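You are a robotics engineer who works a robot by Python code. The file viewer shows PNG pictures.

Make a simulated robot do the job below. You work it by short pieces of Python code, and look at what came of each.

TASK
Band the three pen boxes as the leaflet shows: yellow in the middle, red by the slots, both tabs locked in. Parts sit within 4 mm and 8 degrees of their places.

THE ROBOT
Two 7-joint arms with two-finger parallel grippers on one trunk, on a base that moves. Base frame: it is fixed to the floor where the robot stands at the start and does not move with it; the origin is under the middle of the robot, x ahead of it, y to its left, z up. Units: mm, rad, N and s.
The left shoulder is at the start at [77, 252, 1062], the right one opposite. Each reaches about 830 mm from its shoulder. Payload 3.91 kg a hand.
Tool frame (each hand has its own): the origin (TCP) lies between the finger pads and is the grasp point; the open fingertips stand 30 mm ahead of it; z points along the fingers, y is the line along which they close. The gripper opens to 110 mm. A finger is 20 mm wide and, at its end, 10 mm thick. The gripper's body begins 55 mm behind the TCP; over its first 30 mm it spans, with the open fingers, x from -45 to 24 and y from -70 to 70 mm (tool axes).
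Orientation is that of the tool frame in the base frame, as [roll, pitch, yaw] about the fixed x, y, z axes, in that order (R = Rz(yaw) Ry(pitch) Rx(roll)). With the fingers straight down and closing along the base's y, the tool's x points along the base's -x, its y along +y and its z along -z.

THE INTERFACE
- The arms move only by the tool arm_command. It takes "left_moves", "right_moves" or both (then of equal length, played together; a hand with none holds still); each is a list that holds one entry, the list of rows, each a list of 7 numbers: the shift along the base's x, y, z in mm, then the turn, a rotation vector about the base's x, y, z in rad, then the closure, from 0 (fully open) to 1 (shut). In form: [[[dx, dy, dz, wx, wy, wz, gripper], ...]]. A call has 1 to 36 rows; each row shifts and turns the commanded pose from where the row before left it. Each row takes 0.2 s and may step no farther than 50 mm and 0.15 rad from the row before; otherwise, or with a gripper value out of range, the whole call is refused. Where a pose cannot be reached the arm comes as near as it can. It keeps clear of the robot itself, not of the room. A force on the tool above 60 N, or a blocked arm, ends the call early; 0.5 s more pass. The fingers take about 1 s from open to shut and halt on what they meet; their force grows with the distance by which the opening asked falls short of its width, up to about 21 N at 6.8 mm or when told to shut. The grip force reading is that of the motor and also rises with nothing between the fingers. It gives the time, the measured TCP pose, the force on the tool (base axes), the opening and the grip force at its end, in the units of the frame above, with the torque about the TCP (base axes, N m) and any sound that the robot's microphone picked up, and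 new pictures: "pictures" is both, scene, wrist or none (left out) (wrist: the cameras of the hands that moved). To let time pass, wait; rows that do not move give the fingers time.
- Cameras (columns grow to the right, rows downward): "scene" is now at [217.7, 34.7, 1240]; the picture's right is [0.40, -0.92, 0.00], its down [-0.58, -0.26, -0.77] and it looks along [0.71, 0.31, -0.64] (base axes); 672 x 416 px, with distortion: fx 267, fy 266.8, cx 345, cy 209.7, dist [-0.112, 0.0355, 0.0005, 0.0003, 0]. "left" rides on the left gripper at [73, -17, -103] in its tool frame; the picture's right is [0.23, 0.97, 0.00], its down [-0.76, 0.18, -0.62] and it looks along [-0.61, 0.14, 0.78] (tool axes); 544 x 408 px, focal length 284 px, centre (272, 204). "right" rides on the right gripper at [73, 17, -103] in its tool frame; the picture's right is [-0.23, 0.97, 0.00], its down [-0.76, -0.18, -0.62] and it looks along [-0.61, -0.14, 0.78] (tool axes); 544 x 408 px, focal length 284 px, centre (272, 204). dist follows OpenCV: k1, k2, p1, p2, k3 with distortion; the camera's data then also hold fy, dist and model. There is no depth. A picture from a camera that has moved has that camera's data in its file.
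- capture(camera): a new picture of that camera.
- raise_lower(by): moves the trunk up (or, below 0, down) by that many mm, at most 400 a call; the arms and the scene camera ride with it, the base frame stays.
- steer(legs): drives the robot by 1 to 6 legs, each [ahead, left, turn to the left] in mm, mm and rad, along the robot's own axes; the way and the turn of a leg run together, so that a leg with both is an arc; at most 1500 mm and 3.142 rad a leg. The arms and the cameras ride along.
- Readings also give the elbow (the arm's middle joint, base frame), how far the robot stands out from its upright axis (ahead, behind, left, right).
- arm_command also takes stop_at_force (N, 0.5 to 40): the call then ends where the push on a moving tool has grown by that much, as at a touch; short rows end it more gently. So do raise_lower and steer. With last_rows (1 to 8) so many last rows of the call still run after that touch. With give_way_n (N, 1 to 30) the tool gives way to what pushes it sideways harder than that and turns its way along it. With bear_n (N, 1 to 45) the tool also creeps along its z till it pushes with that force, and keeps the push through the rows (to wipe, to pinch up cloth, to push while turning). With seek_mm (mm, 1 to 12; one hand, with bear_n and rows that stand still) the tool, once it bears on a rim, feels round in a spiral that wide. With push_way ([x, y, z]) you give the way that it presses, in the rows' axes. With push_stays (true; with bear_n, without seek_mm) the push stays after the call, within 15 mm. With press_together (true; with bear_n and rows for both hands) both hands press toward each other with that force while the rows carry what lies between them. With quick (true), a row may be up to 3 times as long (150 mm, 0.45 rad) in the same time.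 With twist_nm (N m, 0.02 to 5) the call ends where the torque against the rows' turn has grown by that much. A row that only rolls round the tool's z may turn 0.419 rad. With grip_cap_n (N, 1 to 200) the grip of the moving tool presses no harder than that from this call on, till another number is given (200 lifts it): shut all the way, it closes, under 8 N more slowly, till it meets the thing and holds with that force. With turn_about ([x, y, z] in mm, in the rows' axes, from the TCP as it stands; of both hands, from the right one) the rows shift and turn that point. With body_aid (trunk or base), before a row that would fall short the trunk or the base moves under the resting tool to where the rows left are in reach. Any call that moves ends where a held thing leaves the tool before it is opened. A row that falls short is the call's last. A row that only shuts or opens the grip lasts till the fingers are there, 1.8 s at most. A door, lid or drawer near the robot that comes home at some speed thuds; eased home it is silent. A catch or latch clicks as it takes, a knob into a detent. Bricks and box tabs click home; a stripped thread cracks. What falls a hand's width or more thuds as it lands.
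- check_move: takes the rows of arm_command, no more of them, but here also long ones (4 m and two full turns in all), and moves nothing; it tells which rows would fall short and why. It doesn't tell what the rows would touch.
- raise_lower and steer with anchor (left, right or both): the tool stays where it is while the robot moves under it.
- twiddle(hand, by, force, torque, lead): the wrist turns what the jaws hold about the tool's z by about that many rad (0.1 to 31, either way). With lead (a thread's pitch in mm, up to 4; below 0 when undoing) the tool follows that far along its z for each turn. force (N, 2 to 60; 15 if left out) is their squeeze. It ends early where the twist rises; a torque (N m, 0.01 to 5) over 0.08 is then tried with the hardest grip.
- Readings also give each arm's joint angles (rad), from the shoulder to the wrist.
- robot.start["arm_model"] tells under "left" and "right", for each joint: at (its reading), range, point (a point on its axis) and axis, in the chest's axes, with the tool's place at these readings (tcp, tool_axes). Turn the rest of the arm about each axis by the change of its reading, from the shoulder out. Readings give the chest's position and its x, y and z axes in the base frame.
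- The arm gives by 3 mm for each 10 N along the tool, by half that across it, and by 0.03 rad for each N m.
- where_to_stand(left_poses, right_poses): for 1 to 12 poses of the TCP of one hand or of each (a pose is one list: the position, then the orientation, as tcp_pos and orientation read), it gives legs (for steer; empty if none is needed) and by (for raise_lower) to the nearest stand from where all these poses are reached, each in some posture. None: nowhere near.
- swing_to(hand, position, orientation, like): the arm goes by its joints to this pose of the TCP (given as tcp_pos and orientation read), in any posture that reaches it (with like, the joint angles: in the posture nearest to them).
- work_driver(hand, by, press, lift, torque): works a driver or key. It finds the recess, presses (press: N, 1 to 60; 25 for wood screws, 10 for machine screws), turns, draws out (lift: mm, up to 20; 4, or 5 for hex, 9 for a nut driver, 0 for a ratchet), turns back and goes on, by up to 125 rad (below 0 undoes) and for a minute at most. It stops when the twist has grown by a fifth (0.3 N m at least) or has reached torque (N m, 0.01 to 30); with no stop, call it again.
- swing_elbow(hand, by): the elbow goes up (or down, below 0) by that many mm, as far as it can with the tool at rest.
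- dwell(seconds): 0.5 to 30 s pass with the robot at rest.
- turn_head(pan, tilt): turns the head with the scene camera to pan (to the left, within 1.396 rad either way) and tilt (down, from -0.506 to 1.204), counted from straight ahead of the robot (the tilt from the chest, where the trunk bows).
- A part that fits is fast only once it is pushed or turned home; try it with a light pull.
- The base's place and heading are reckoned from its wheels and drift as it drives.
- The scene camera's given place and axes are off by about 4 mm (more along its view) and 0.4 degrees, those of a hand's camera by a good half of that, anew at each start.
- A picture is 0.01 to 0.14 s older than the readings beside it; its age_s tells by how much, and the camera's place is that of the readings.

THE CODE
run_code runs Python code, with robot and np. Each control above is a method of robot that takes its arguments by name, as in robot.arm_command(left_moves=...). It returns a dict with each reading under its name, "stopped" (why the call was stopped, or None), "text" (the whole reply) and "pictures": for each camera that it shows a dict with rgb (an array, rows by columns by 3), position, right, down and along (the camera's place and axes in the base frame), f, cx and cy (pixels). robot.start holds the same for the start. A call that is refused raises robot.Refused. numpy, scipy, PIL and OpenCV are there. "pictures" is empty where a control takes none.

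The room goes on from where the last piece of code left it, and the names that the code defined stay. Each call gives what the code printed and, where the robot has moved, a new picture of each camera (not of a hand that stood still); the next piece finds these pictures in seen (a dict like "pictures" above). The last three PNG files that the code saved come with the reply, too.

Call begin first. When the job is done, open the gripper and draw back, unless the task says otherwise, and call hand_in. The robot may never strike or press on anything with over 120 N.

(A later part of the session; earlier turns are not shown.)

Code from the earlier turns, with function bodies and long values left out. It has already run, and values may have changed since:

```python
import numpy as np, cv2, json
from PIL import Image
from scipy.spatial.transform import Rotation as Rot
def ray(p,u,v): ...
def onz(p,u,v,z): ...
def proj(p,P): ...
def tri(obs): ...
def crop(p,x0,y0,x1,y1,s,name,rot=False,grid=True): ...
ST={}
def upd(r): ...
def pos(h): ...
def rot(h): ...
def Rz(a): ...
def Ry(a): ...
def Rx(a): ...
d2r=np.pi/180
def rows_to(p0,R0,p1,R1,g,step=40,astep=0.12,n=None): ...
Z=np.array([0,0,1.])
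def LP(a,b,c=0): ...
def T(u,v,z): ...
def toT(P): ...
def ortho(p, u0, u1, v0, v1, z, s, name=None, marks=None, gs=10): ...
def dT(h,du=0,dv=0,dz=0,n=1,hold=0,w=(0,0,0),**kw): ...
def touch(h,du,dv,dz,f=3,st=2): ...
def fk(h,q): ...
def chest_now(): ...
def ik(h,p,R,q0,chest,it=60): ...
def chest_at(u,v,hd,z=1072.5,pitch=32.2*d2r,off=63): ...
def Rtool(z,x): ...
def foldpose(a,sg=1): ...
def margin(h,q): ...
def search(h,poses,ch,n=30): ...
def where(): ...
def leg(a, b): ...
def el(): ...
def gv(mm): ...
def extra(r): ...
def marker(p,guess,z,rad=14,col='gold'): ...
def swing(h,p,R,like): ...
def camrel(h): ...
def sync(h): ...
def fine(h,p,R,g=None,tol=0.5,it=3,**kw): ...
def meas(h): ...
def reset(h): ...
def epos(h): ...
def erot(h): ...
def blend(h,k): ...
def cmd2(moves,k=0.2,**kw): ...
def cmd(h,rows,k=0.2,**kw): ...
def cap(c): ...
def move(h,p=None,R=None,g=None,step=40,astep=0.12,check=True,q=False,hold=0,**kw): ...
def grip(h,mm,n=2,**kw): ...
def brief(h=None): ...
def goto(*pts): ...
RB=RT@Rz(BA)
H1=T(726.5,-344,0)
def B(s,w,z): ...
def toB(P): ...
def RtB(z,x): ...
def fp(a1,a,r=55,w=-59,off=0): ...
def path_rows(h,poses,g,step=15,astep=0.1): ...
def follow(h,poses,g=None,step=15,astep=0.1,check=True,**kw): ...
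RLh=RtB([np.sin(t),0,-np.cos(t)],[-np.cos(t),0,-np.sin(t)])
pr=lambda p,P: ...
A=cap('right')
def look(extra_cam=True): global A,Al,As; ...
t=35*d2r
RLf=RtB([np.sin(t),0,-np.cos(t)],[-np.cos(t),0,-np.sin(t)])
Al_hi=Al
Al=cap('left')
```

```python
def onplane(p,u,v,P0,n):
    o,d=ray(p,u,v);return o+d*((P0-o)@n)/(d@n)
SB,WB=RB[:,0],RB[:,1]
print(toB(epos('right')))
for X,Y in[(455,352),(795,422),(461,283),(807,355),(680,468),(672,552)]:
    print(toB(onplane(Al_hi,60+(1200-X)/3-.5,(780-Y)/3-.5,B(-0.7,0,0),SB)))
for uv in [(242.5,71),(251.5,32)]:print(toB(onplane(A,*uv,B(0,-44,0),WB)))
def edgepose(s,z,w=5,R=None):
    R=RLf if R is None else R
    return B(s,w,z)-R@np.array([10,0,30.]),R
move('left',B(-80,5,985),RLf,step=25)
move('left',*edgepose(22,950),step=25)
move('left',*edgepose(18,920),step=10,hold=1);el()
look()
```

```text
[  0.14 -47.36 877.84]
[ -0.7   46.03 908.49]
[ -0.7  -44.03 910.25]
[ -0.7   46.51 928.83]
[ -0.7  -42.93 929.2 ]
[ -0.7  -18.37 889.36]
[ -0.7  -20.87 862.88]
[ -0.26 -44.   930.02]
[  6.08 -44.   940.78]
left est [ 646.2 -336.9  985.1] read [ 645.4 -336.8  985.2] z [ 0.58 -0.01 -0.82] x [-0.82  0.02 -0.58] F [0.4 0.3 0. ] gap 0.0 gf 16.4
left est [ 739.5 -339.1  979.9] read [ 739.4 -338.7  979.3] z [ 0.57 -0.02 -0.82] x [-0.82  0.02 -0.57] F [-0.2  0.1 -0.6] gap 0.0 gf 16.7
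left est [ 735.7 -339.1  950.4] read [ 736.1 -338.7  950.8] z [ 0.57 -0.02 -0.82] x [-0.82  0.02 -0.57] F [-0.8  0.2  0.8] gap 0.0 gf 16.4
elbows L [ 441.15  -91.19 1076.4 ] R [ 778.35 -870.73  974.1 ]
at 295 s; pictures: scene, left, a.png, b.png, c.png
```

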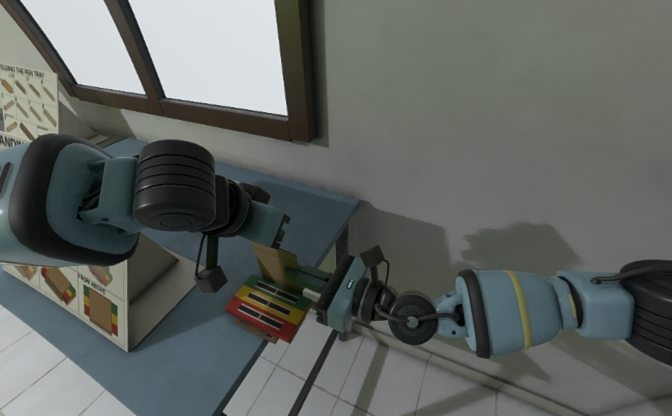

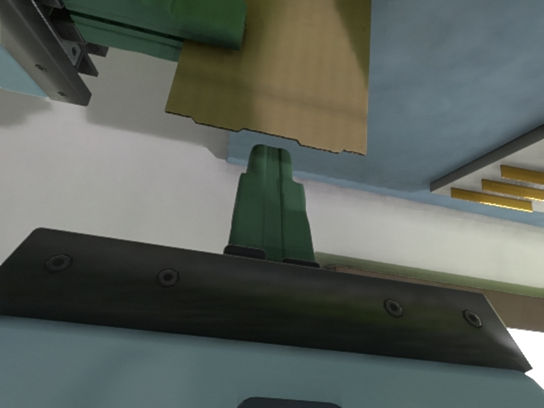

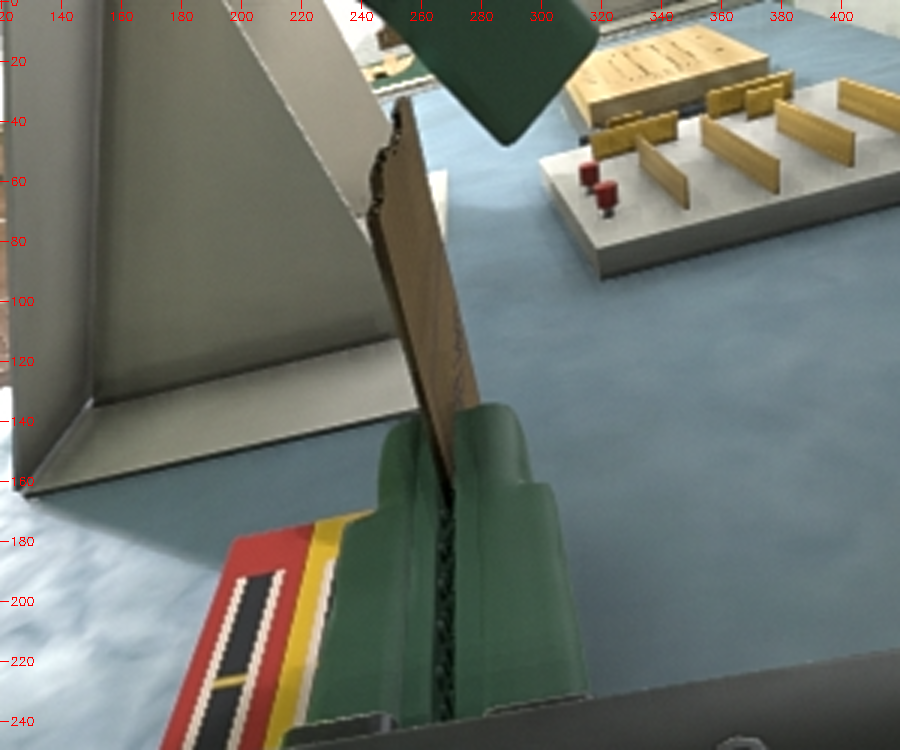

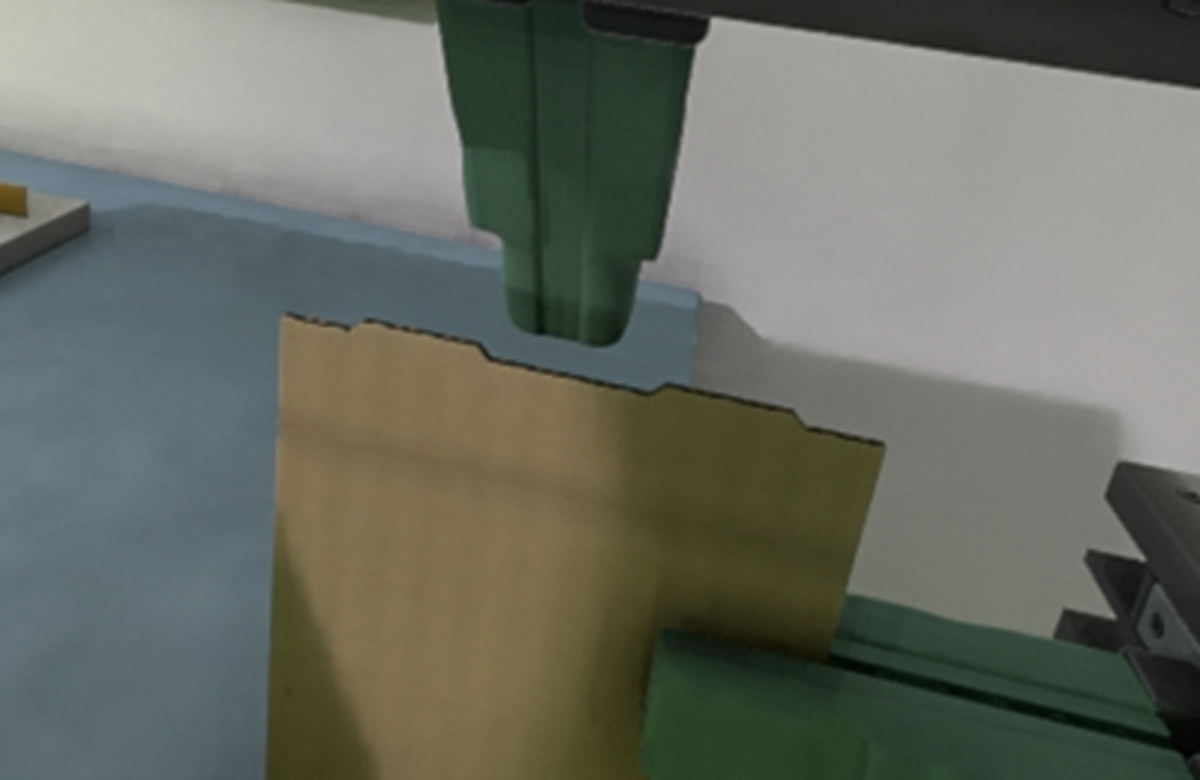

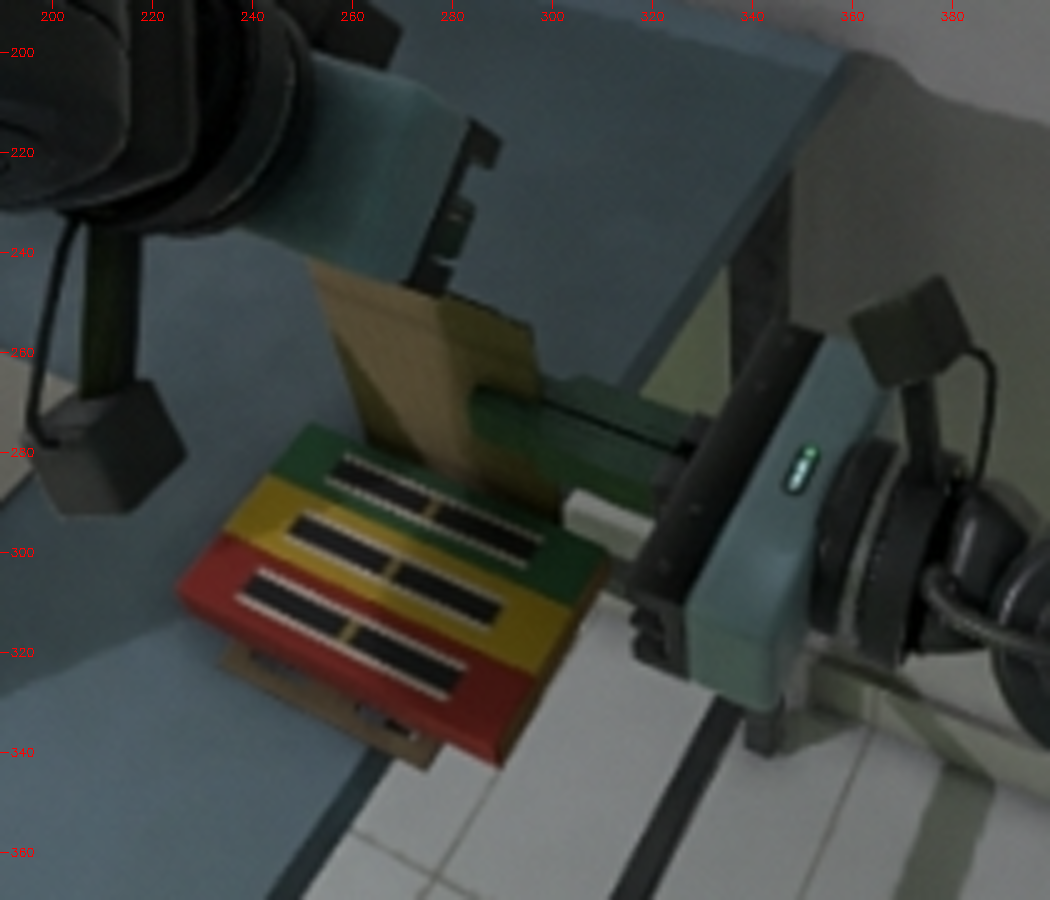

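```python
H3=np.array([0.1,908.0])
def flap_pose(phi,rho=14,w=0):
    f=phi*d2r;t=35*d2r
    rad=np.array([-np.sin(f),np.cos(f)]);nb=np.array([np.cos(f),np.sin(f)])
    if phi<35: e=H3+20*rad+0.7*nb+(20-rho)*np.array([np.sin(t),-np.cos(t)])
    else: e=H3+rho*rad+0.7*nb
    return edgepose(e[0],e[1],w)
move('left',*edgepose(9,922.5,0),step=5)
follow('left',[flap_pose(p) for p in range(0,81,8)],step=3,stop_at_force=8,k=0);brief('right')
look()
```

```text
left est [ 726.6 -343.8  952.7] read [ 727.2 -342.9  952.4] z [ 0.57 -0.02 -0.82] x [-0.82  0.02 -0.57] F [-0.9 -0.6 -0.1] gap 0.0 gf 16.5
left est [ 703.9 -343.4  941.4] read [ 702.8 -345.3  942.2] z [ 0.58 -0.02 -0.82] x [-0.82  0.02 -0.58] F [ 1.5 -0.8  2.9] gap 0.0 gf 16.9
right est [ 725.4 -391.3  877.8] read [ 725.1 -392.1  877.8] z [ 0.02  1.   -0.01] x [-0.    0.01  1.  ] F [-1.3 -0.7  0. ] gap 1.2 gf 20.9
at 299 s; pictures: scene, right, left, a.png, b.png, c.png
```

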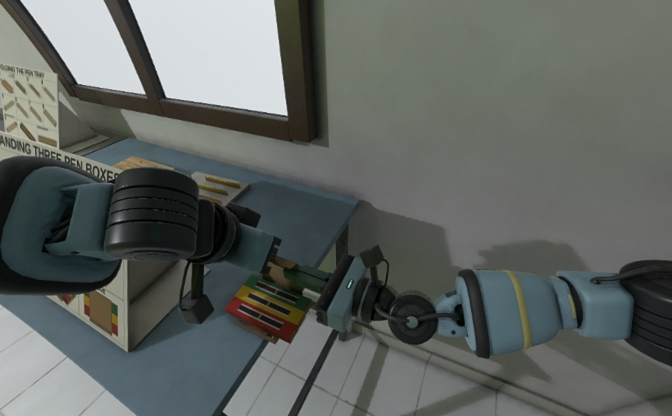

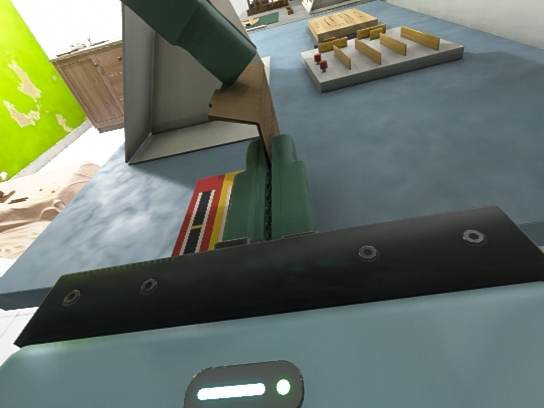

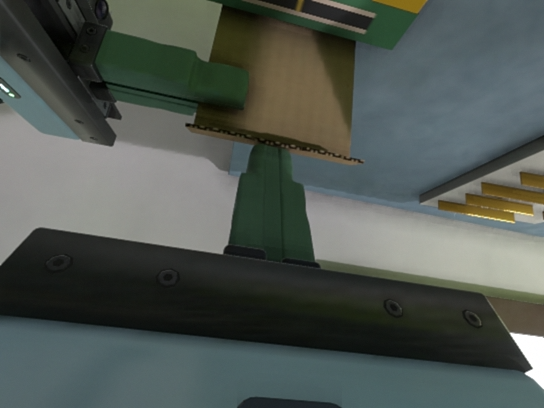

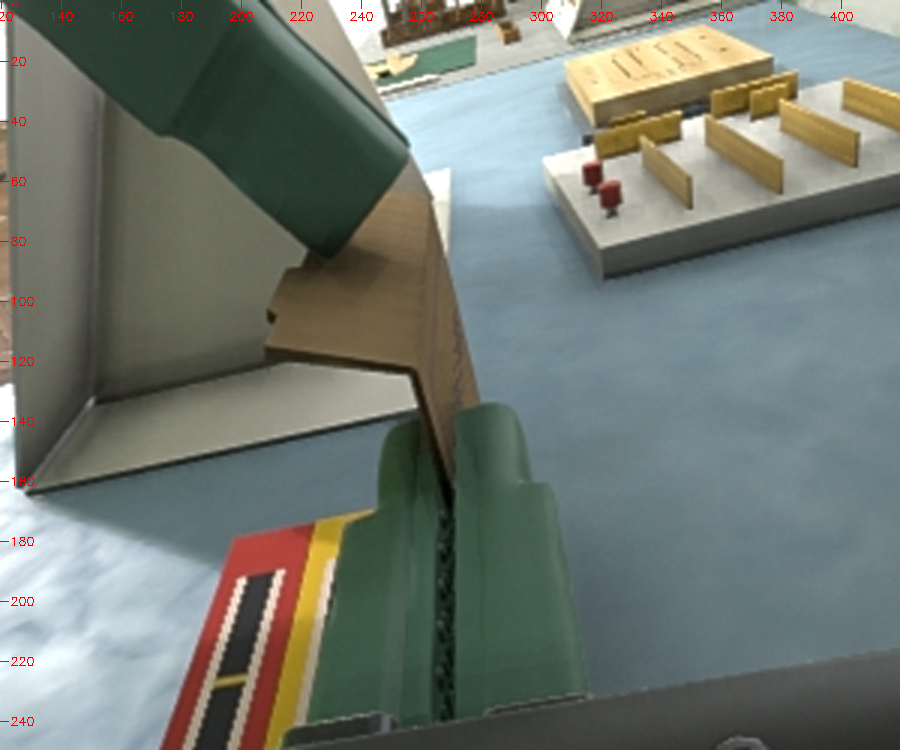

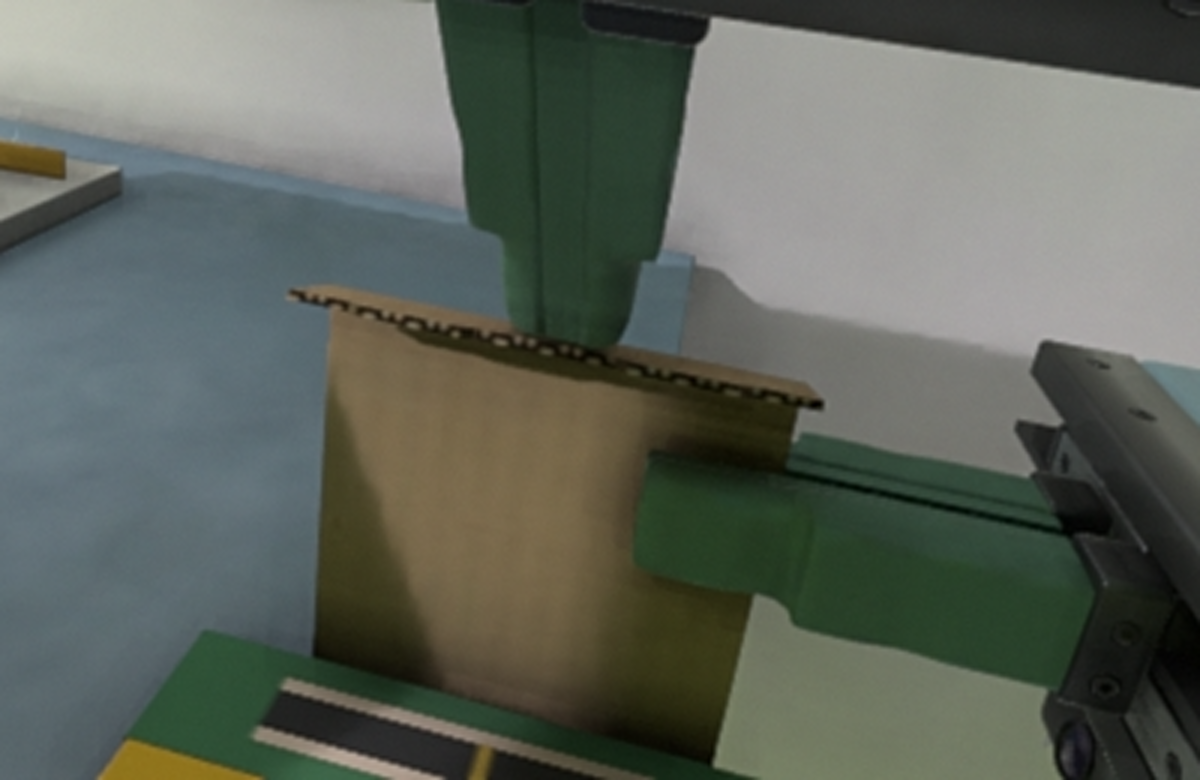

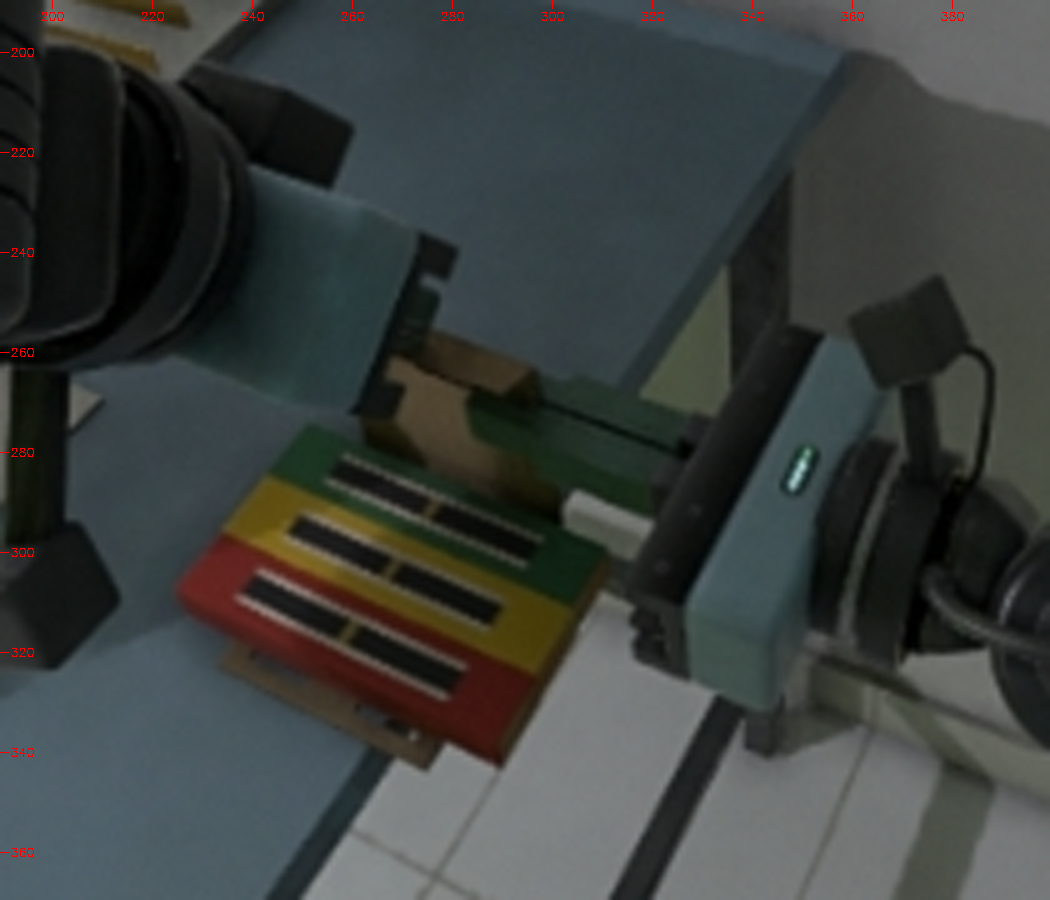

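```python
def side(p,w,s0,s1,z0,z1,sc,name=None):
    H=int((z1-z0)*sc);W=int((s1-s0)*sc)
    zz=z1-(np.arange(H)+.5)/sc; ss=s0+(np.arange(W)+.5)/sc
    ZZ,SS=np.meshgrid(zz,ss,indexing='ij')
    Pw=H1+SS[...,None]*SB+w*WB+ZZ[...,None]*Z
    q=proj(p,Pw.reshape(-1,3)).reshape(H,W,2).astype(np.float32)
    im=cv2.remap(np.ascontiguousarray(p['rgb']),q[...,0],q[...,1],cv2.INTER_CUBIC)
    im=(255*(im/255.)**0.7).astype(np.uint8)
    for z in range(int(np.ceil(z0/10)*10),int(z1),10):
        y=int((z1-z)*sc);cv2.line(im,(0,y),(8,y),(255,0,0),1);cv2.putText(im,str(z),(10,y+4),0,0.4,(255,0,0),1)
    for s_ in range(int(np.ceil(s0/10)*10),int(s1),10):
        x=int((s_-s0)*sc);cv2.line(im,(x,0),(x,8),(255,0,0),1);cv2.putText(im,str(s_),(x-12,20),0,0.4,(255,0,0),1)
    if name:Image.fromarray(im).save(name)
    return im
ims=[side(A,-44,-35,15,880,935,8)]
follow('left',[flap_pose(p) for p in range(88,121,8)],step=3,stop_at_force=8,k=0);brief('right')
upd(robot.dwell(seconds=1))
ims.append(side(cap('right'),-44,-35,15,880,935,8))
dT('left',dz=25,du=-3,n=6,hold=3,k=0);brief()
A=cap('right');ims.append(side(A,-44,-35,15,880,935,8))
Image.fromarray(np.hstack(ims)).save('a.png')
```

```text
left est [ 705.1 -343.5  931.9] read [ 704.5 -344.7  932.7] z [ 0.58 -0.02 -0.82] x [-0.82  0.02 -0.58] F [-0.8  0.2  2.8] gap 0.0 gf 16.3
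right est [ 725.4 -391.3  877.8] read [ 725.8 -392.   877.8] z [ 0.02  1.   -0.01] x [-0.    0.01  1.  ] F [ 0.   0.1 -0.6] gap 1.2 gf 21.1
left est [ 702.1 -343.5  956.9] read [ 702.7 -342.   957.6] z [ 0.57 -0.01 -0.82] x [-0.82  0.02 -0.57] F [ 1.  -0.2  0. ] gap 0.0 gf 16.5
right est [ 725.4 -391.3  877.8] read [ 725.7 -391.8  877.8] z [ 0.03  1.   -0.  ] x [0. 0. 1.] F [-0.7  0.5 -0.6] gap 1.2 gf 20.9
at 303 s; pictures: scene, right, left, a.png
```

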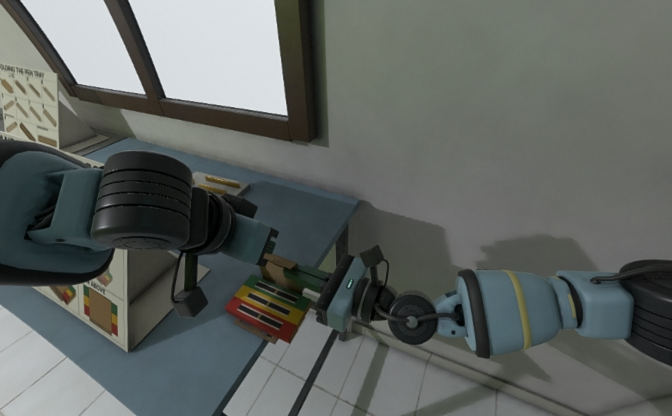

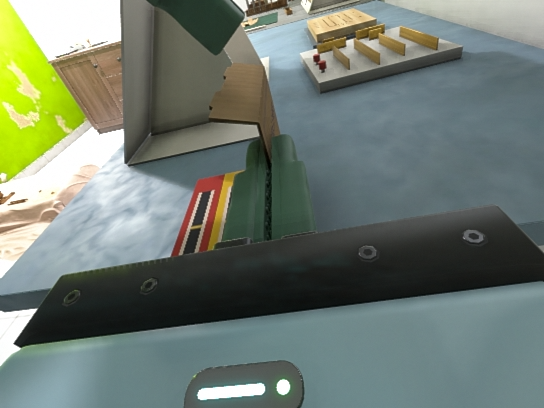

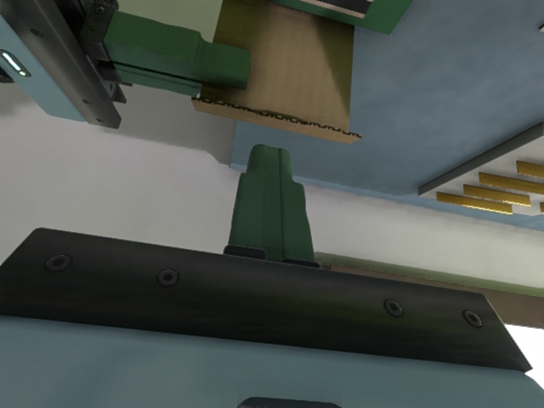

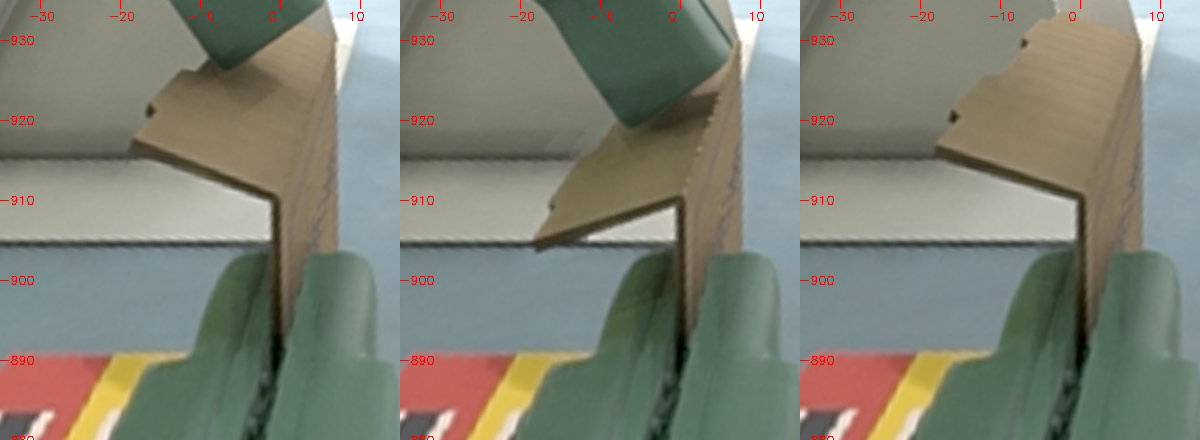

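```python
t=50*d2r;RLg=RtB([np.sin(t),0,-np.cos(t)],[-np.cos(t),0,-np.sin(t)])
def flap2(phi,rho=14,w=0):
    f=phi*d2r;e=H3+rho*np.array([-np.sin(f),np.cos(f)])+0.7*np.array([np.cos(f),np.sin(f)])
    return edgepose(e[0],e[1],w,RLg)
move('left',*edgepose(-13,925,0,RLg),step=10,astep=0.08);el();print(ST['left_joint angles'])
follow('left',[flap2(p) for p in list(range(72,137,8))+[142]],step=3,stop_at_force=10,k=0);brief('right')
upd(robot.dwell(seconds=1.5))
ims=[side(cap('right'),-44,-35,15,880,935,8)]
follow('left',[flap2(p) for p in (125,110,95,75)]+[edgepose(-16,925,0,RLg)],step=4,k=0);upd(robot.dwell(seconds=0.5))
ims.append(side(cap('right'),-44,-35,15,880,935,8))
upd(robot.dwell(seconds=10))
ims.append(side(cap('right'),-44,-35,15,880,935,8))
Image.fromarray(np.hstack(ims)).save('a.png')
```

```text
left est [ 697.  -343.3  951.8] read [ 697.  -343.5  951.3] z [ 0.76 -0.02 -0.64] x [-0.64  0.02 -0.76] F [0.2 0.1 0.6] gap 0.0 gf 15.8
elbows L [ 400.    -67.59 1060.  ] R [ 778.35 -870.73  974.1 ]
[2.084, 0.867, -1.491, 2.412, 0.777, -1.279, 1.239]
left est [ 700.9 -343.4  924.3] read [ 700.1 -343.2  926.8] z [ 0.76 -0.02 -0.65] x [-0.65  0.02 -0.76] F [-2.9 -0.6  3.2] gap 0.0 gf 16.3
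right est [ 725.4 -391.3  877.8] read [ 725.1 -393.   877.9] z [ 0.03  1.   -0.  ] x [0. 0. 1.] F [ 2.3 -0.2 -0.5] gap 1.2 gf 21.3
left est [ 694.  -343.2  951.9] read [ 693.  -343.5  952.2] z [ 0.76 -0.02 -0.64] x [-0.64  0.02 -0.76] F [-0.4  0.   0.9] gap 0.0 gf 16.2
at 322 s; pictures: scene, left, a.png
```

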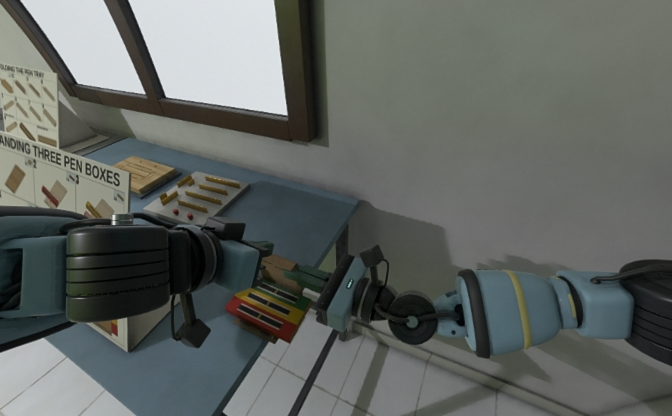

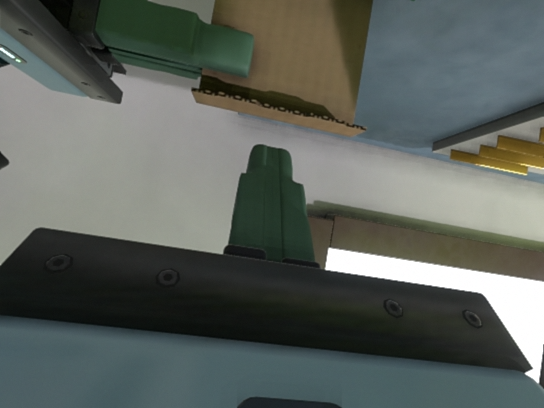

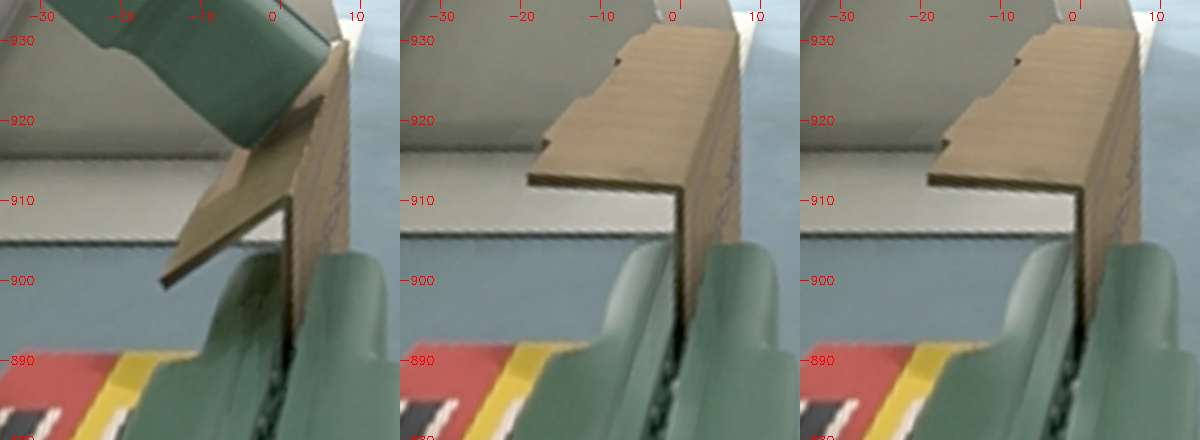

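```python
print(toB(A['position']),toB(epos('right')))
move('left',B(-70,10,965),RLh,step=20)
move('left',B(-125,10,925),RLh,step=20,hold=1);el()
P90,R90=epos('right'),erot('right')
def about(P,R,ang,piv):
    Q=Rot.from_rotvec(-WB*ang*d2r).as_matrix();return piv+Q@(P-piv),Q@R
PV=B(-0.3,0,823)
follow('right',[about(P90,R90,a,PV) for a in range(5,31,5)],step=8,astep=0.09,stop_at_force=8,k=0)
look()
```

```text
[  16.14 -151.3   953.  ] [  0.14 -47.36 877.84]
left est [ 656.5 -332.1  965.1] read [ 655.5 -331.7  965.6] z [ 0.42 -0.01 -0.91] x [-0.91  0.02 -0.42] F [-0.3 -0.7  0.8] gap 0.0 gf 17.0
left est [ 601.7 -330.4  925.4] read [ 601.6 -329.8  926. ] z [ 0.43 -0.01 -0.9 ] x [-0.9   0.02 -0.43] F [ 0.4  0.1 -0.4] gap 0.0 gf 16.9
elbows L [ 369.3  -60.9 1076.9] R [ 777.98 -870.53  973.4 ]
right est [ 698.  -390.6  870.7] read [ 697.6 -390.9  870.2] z [ 0.03  1.   -0.01] x [-0.5   0.02  0.87] F [-0.1  1.4  1.1] gap 1.2 gf 21.4
at 326 s; pictures: scene, right, left, a.png, b.png, c.png
```

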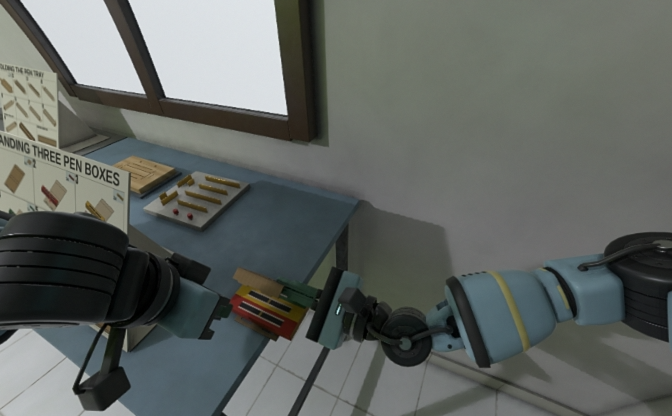

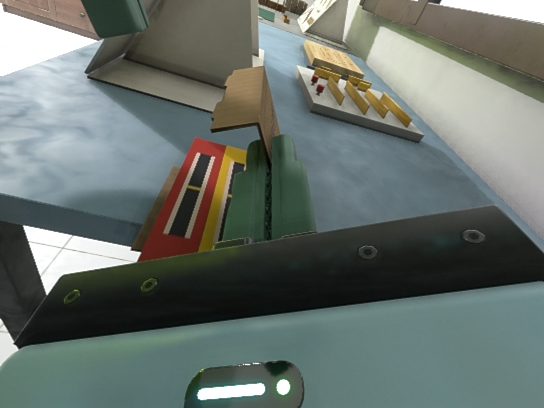

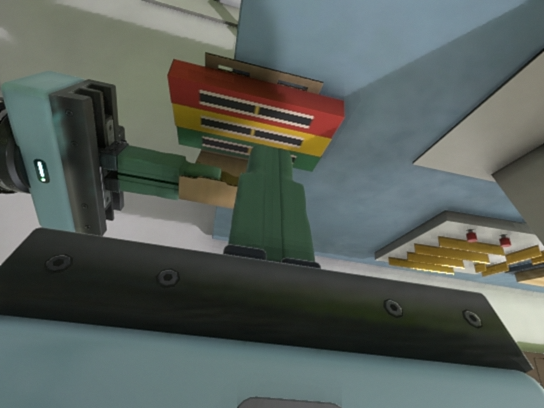

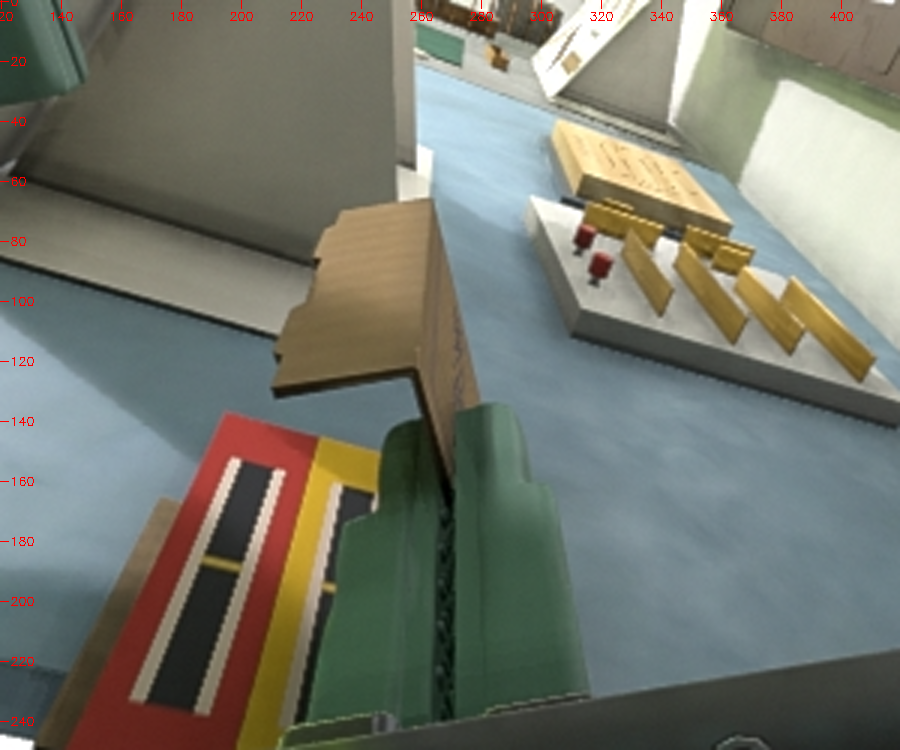

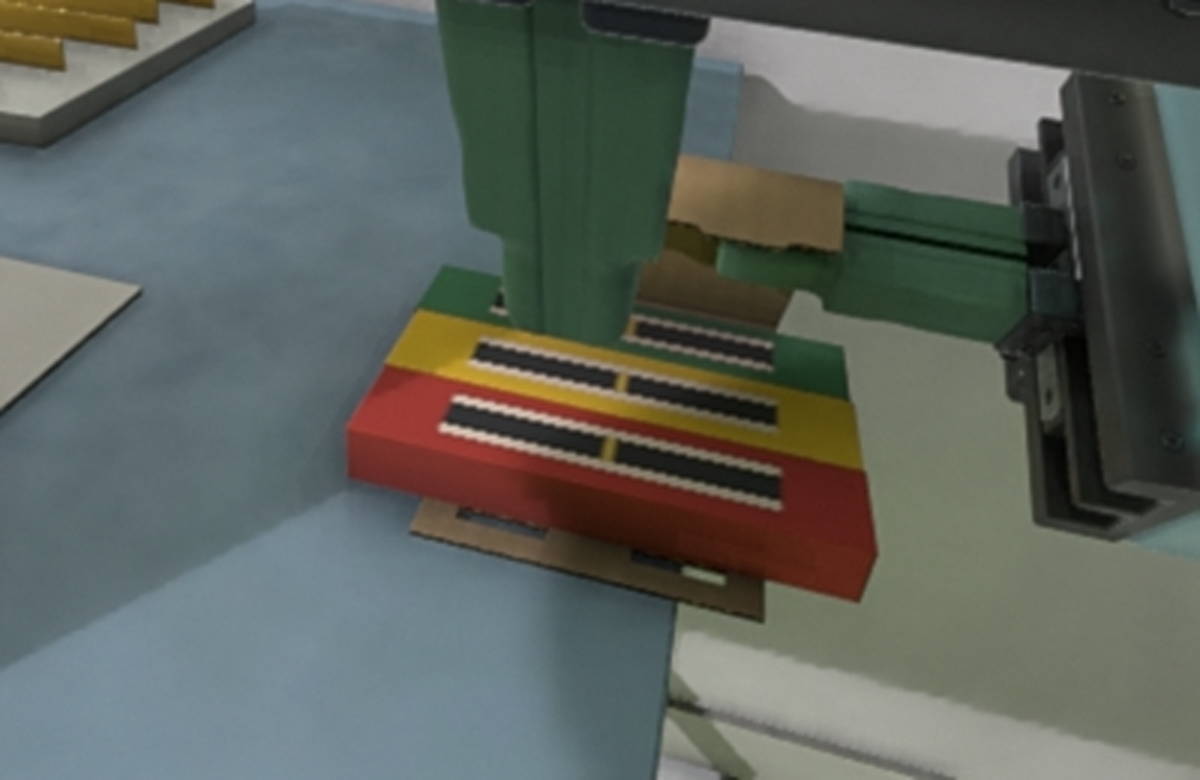

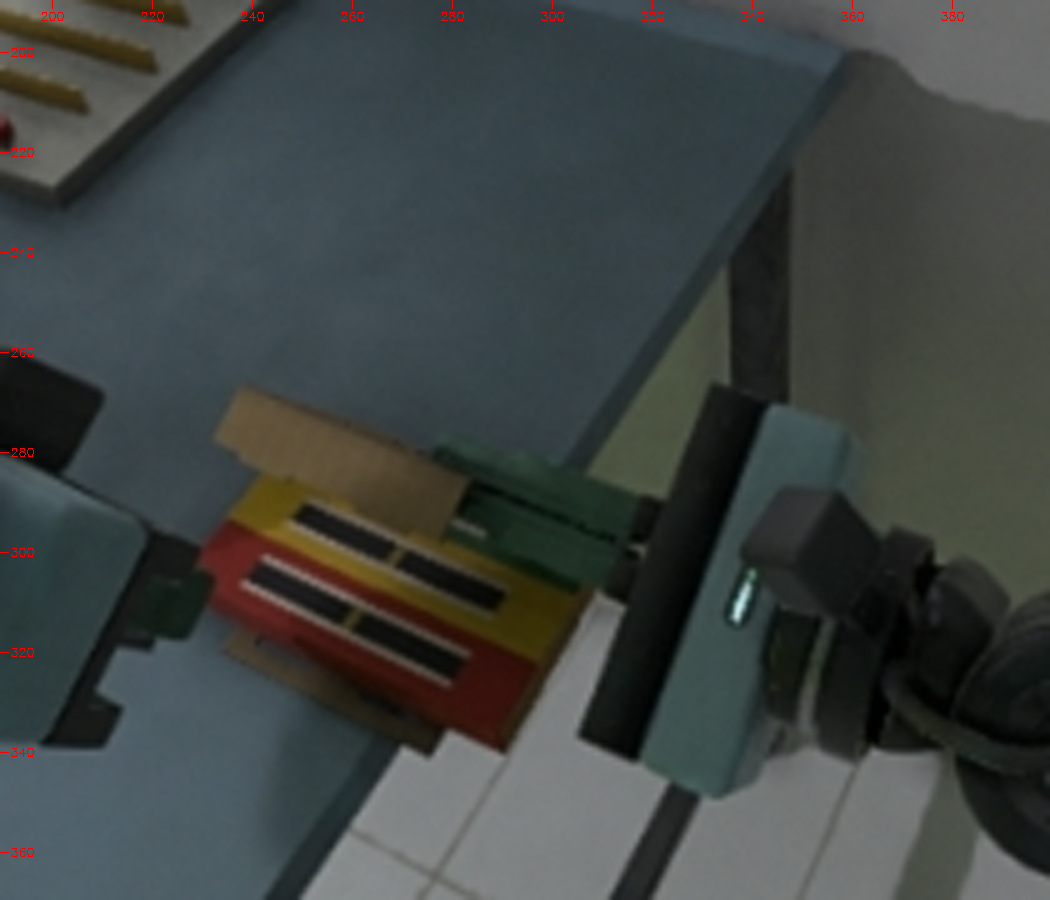

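```python
def orthoB(p,s0,s1,w0,w1,z,sc,name=None,marks=None):
    H=int((s1-s0)*sc);W=int((w1-w0)*sc)
    ss=s1-(np.arange(H)+.5)/sc; ww=w1-(np.arange(W)+.5)/sc
    SS,WW=np.meshgrid(ss,ww,indexing='ij')
    Pw=H1+SS[...,None]*SB+WW[...,None]*WB+Z*z
    q=proj(p,Pw.reshape(-1,3)).reshape(H,W,2).astype(np.float32)
    im=cv2.remap(np.ascontiguousarray(p['rgb']),q[...,0],q[...,1],cv2.INTER_CUBIC)
    im=(255*(im/255.)**0.75).astype(np.uint8)
    for s_ in range(int(np.ceil(s0/10)*10),int(s1),10):
        y=int((s1-s_)*sc);cv2.line(im,(0,y),(8,y),(255,0,0),1);cv2.putText(im,str(s_),(10,y+4),0,0.4,(255,0,0),1)
    for w in range(int(np.ceil(w0/10)*10),int(w1),10):
        x=int((w1-w)*sc);cv2.line(im,(x,0),(x,8),(255,0,0),1);cv2.putText(im,str(w),(x-12,20),0,0.4,(255,0,0),1)
    for m in (marks or []): cv2.drawMarker(im,(int((w1-m[1])*sc),int((s1-m[0])*sc)),(0,255,255),cv2.MARKER_CROSS,10,1)
    if name:Image.fromarray(im).save(name)
    return im
i1=orthoB(Al,-105,-55,-80,80,801.7,6)
follow('right',[about(P90,R90,a,PV) for a in list(range(35,61,5))+[62]],step=8,astep=0.09,stop_at_force=8,k=0)
look()
i2=orthoB(Al,-105,-55,-80,80,801.7,6)
Image.fromarray(np.vstack([i1,i2])).save('c.png');print(ST['right_joint angles'])
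```

```text
right est [ 676.8 -390.1  849.1] read [ 675.5 -390.1  849.8] z [ 0.03  1.   -0.01] x [-0.88  0.03  0.47] F [0.7 0.3 0.8] gap 1.2 gf 20.8
[2.023, 0.363, -2.169, 1.979, -1.023, -0.771, -1.854]
at 328 s; pictures: scene, right, a.png, b.png, c.png
```

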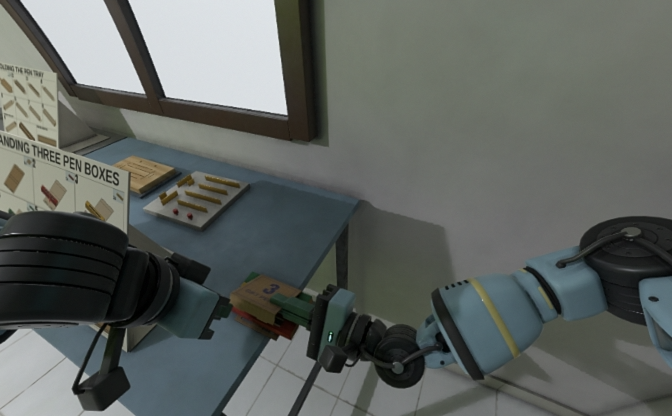

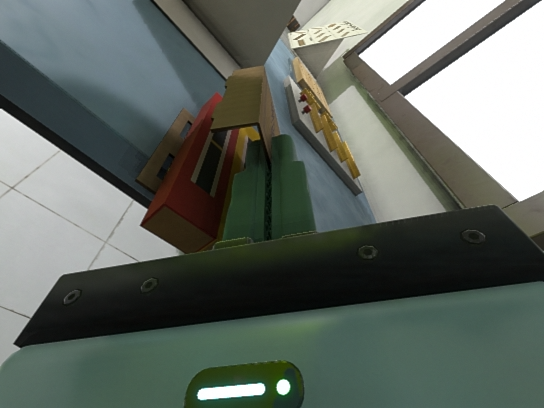

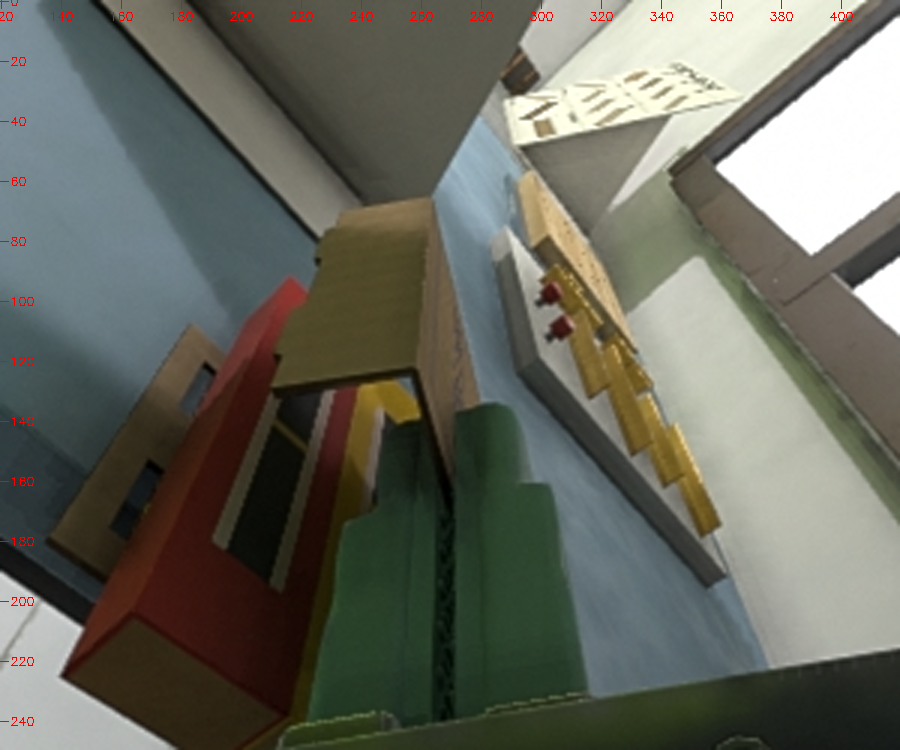

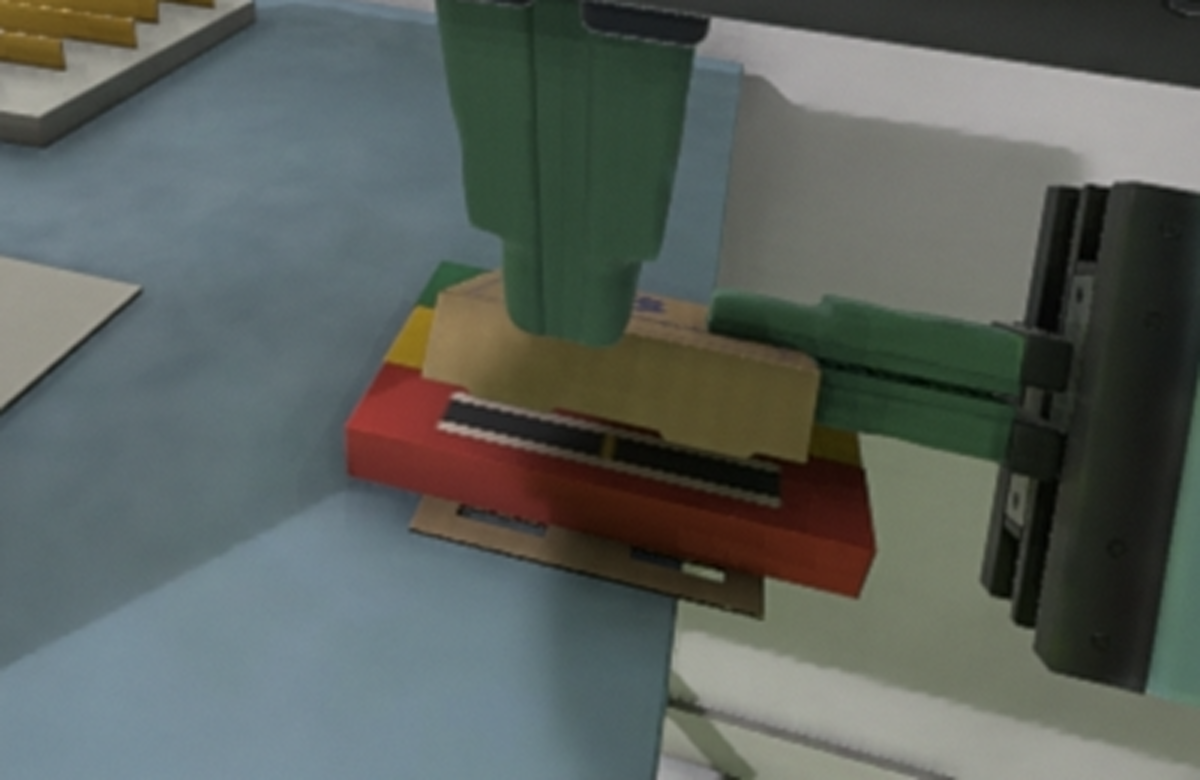

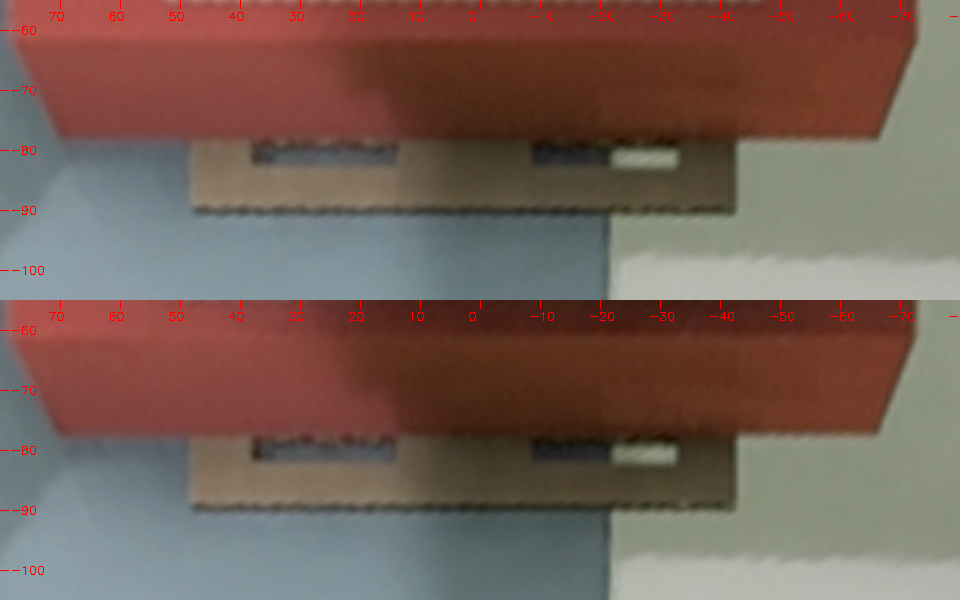

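```python
def lid(beta,r=75,w=4,lift=0,ds=0,R=None):
    b=beta*d2r;n=np.array([np.sin(b),np.cos(b)])
    e=np.array([-0.3+ds,823])+r*np.array([-np.cos(b),np.sin(b)])+(1.0+lift)*n
    return edgepose(e[0],e[1],w,RLh if R is None else R)
move('left',*lid(28,lift=25),step=15)
move('left',*lid(28,lift=6),step=6,hold=1)
r=move('left',*lid(28,lift=-3),step=1,stop_at_force=2);print(toB(epos('left')),toB(lid(28)[0]))
look()
```

```text
left est [ 668.7 -338.5  912.5] read [ 668.6 -338.3  912.5] z [ 0.42 -0.01 -0.91] x [-0.91  0.02 -0.42] F [-0.2  0.6  0. ] gap 0.0 gf 17.0
left est [ 659.6 -338.4  895.8] read [ 658.7 -338.8  895.8] z [ 0.42 -0.01 -0.91] x [-0.91  0.02 -0.42] F [-0.2 -0.3  0.2] gap 0.0 gf 16.6
  >> stopped in row 9 (left hand): the force on the tool changed by as much as was asked; the commanded pose now lies on the row's line, as far along as the tool got
STOP
left est [ 656.4 -339.3  890.8] read [ 656.4 -339.3  890.8] z [ 0.42 -0.01 -0.91] x [-0.91  0.02 -0.42] F [ 0.   0.1 -0.7] gap 0.0 gf 16.4
[-70.18   2.88 890.8 ] [-69.67   4.   890.51]
at 333 s; pictures: scene, left, a.png, b.png, c.png
```

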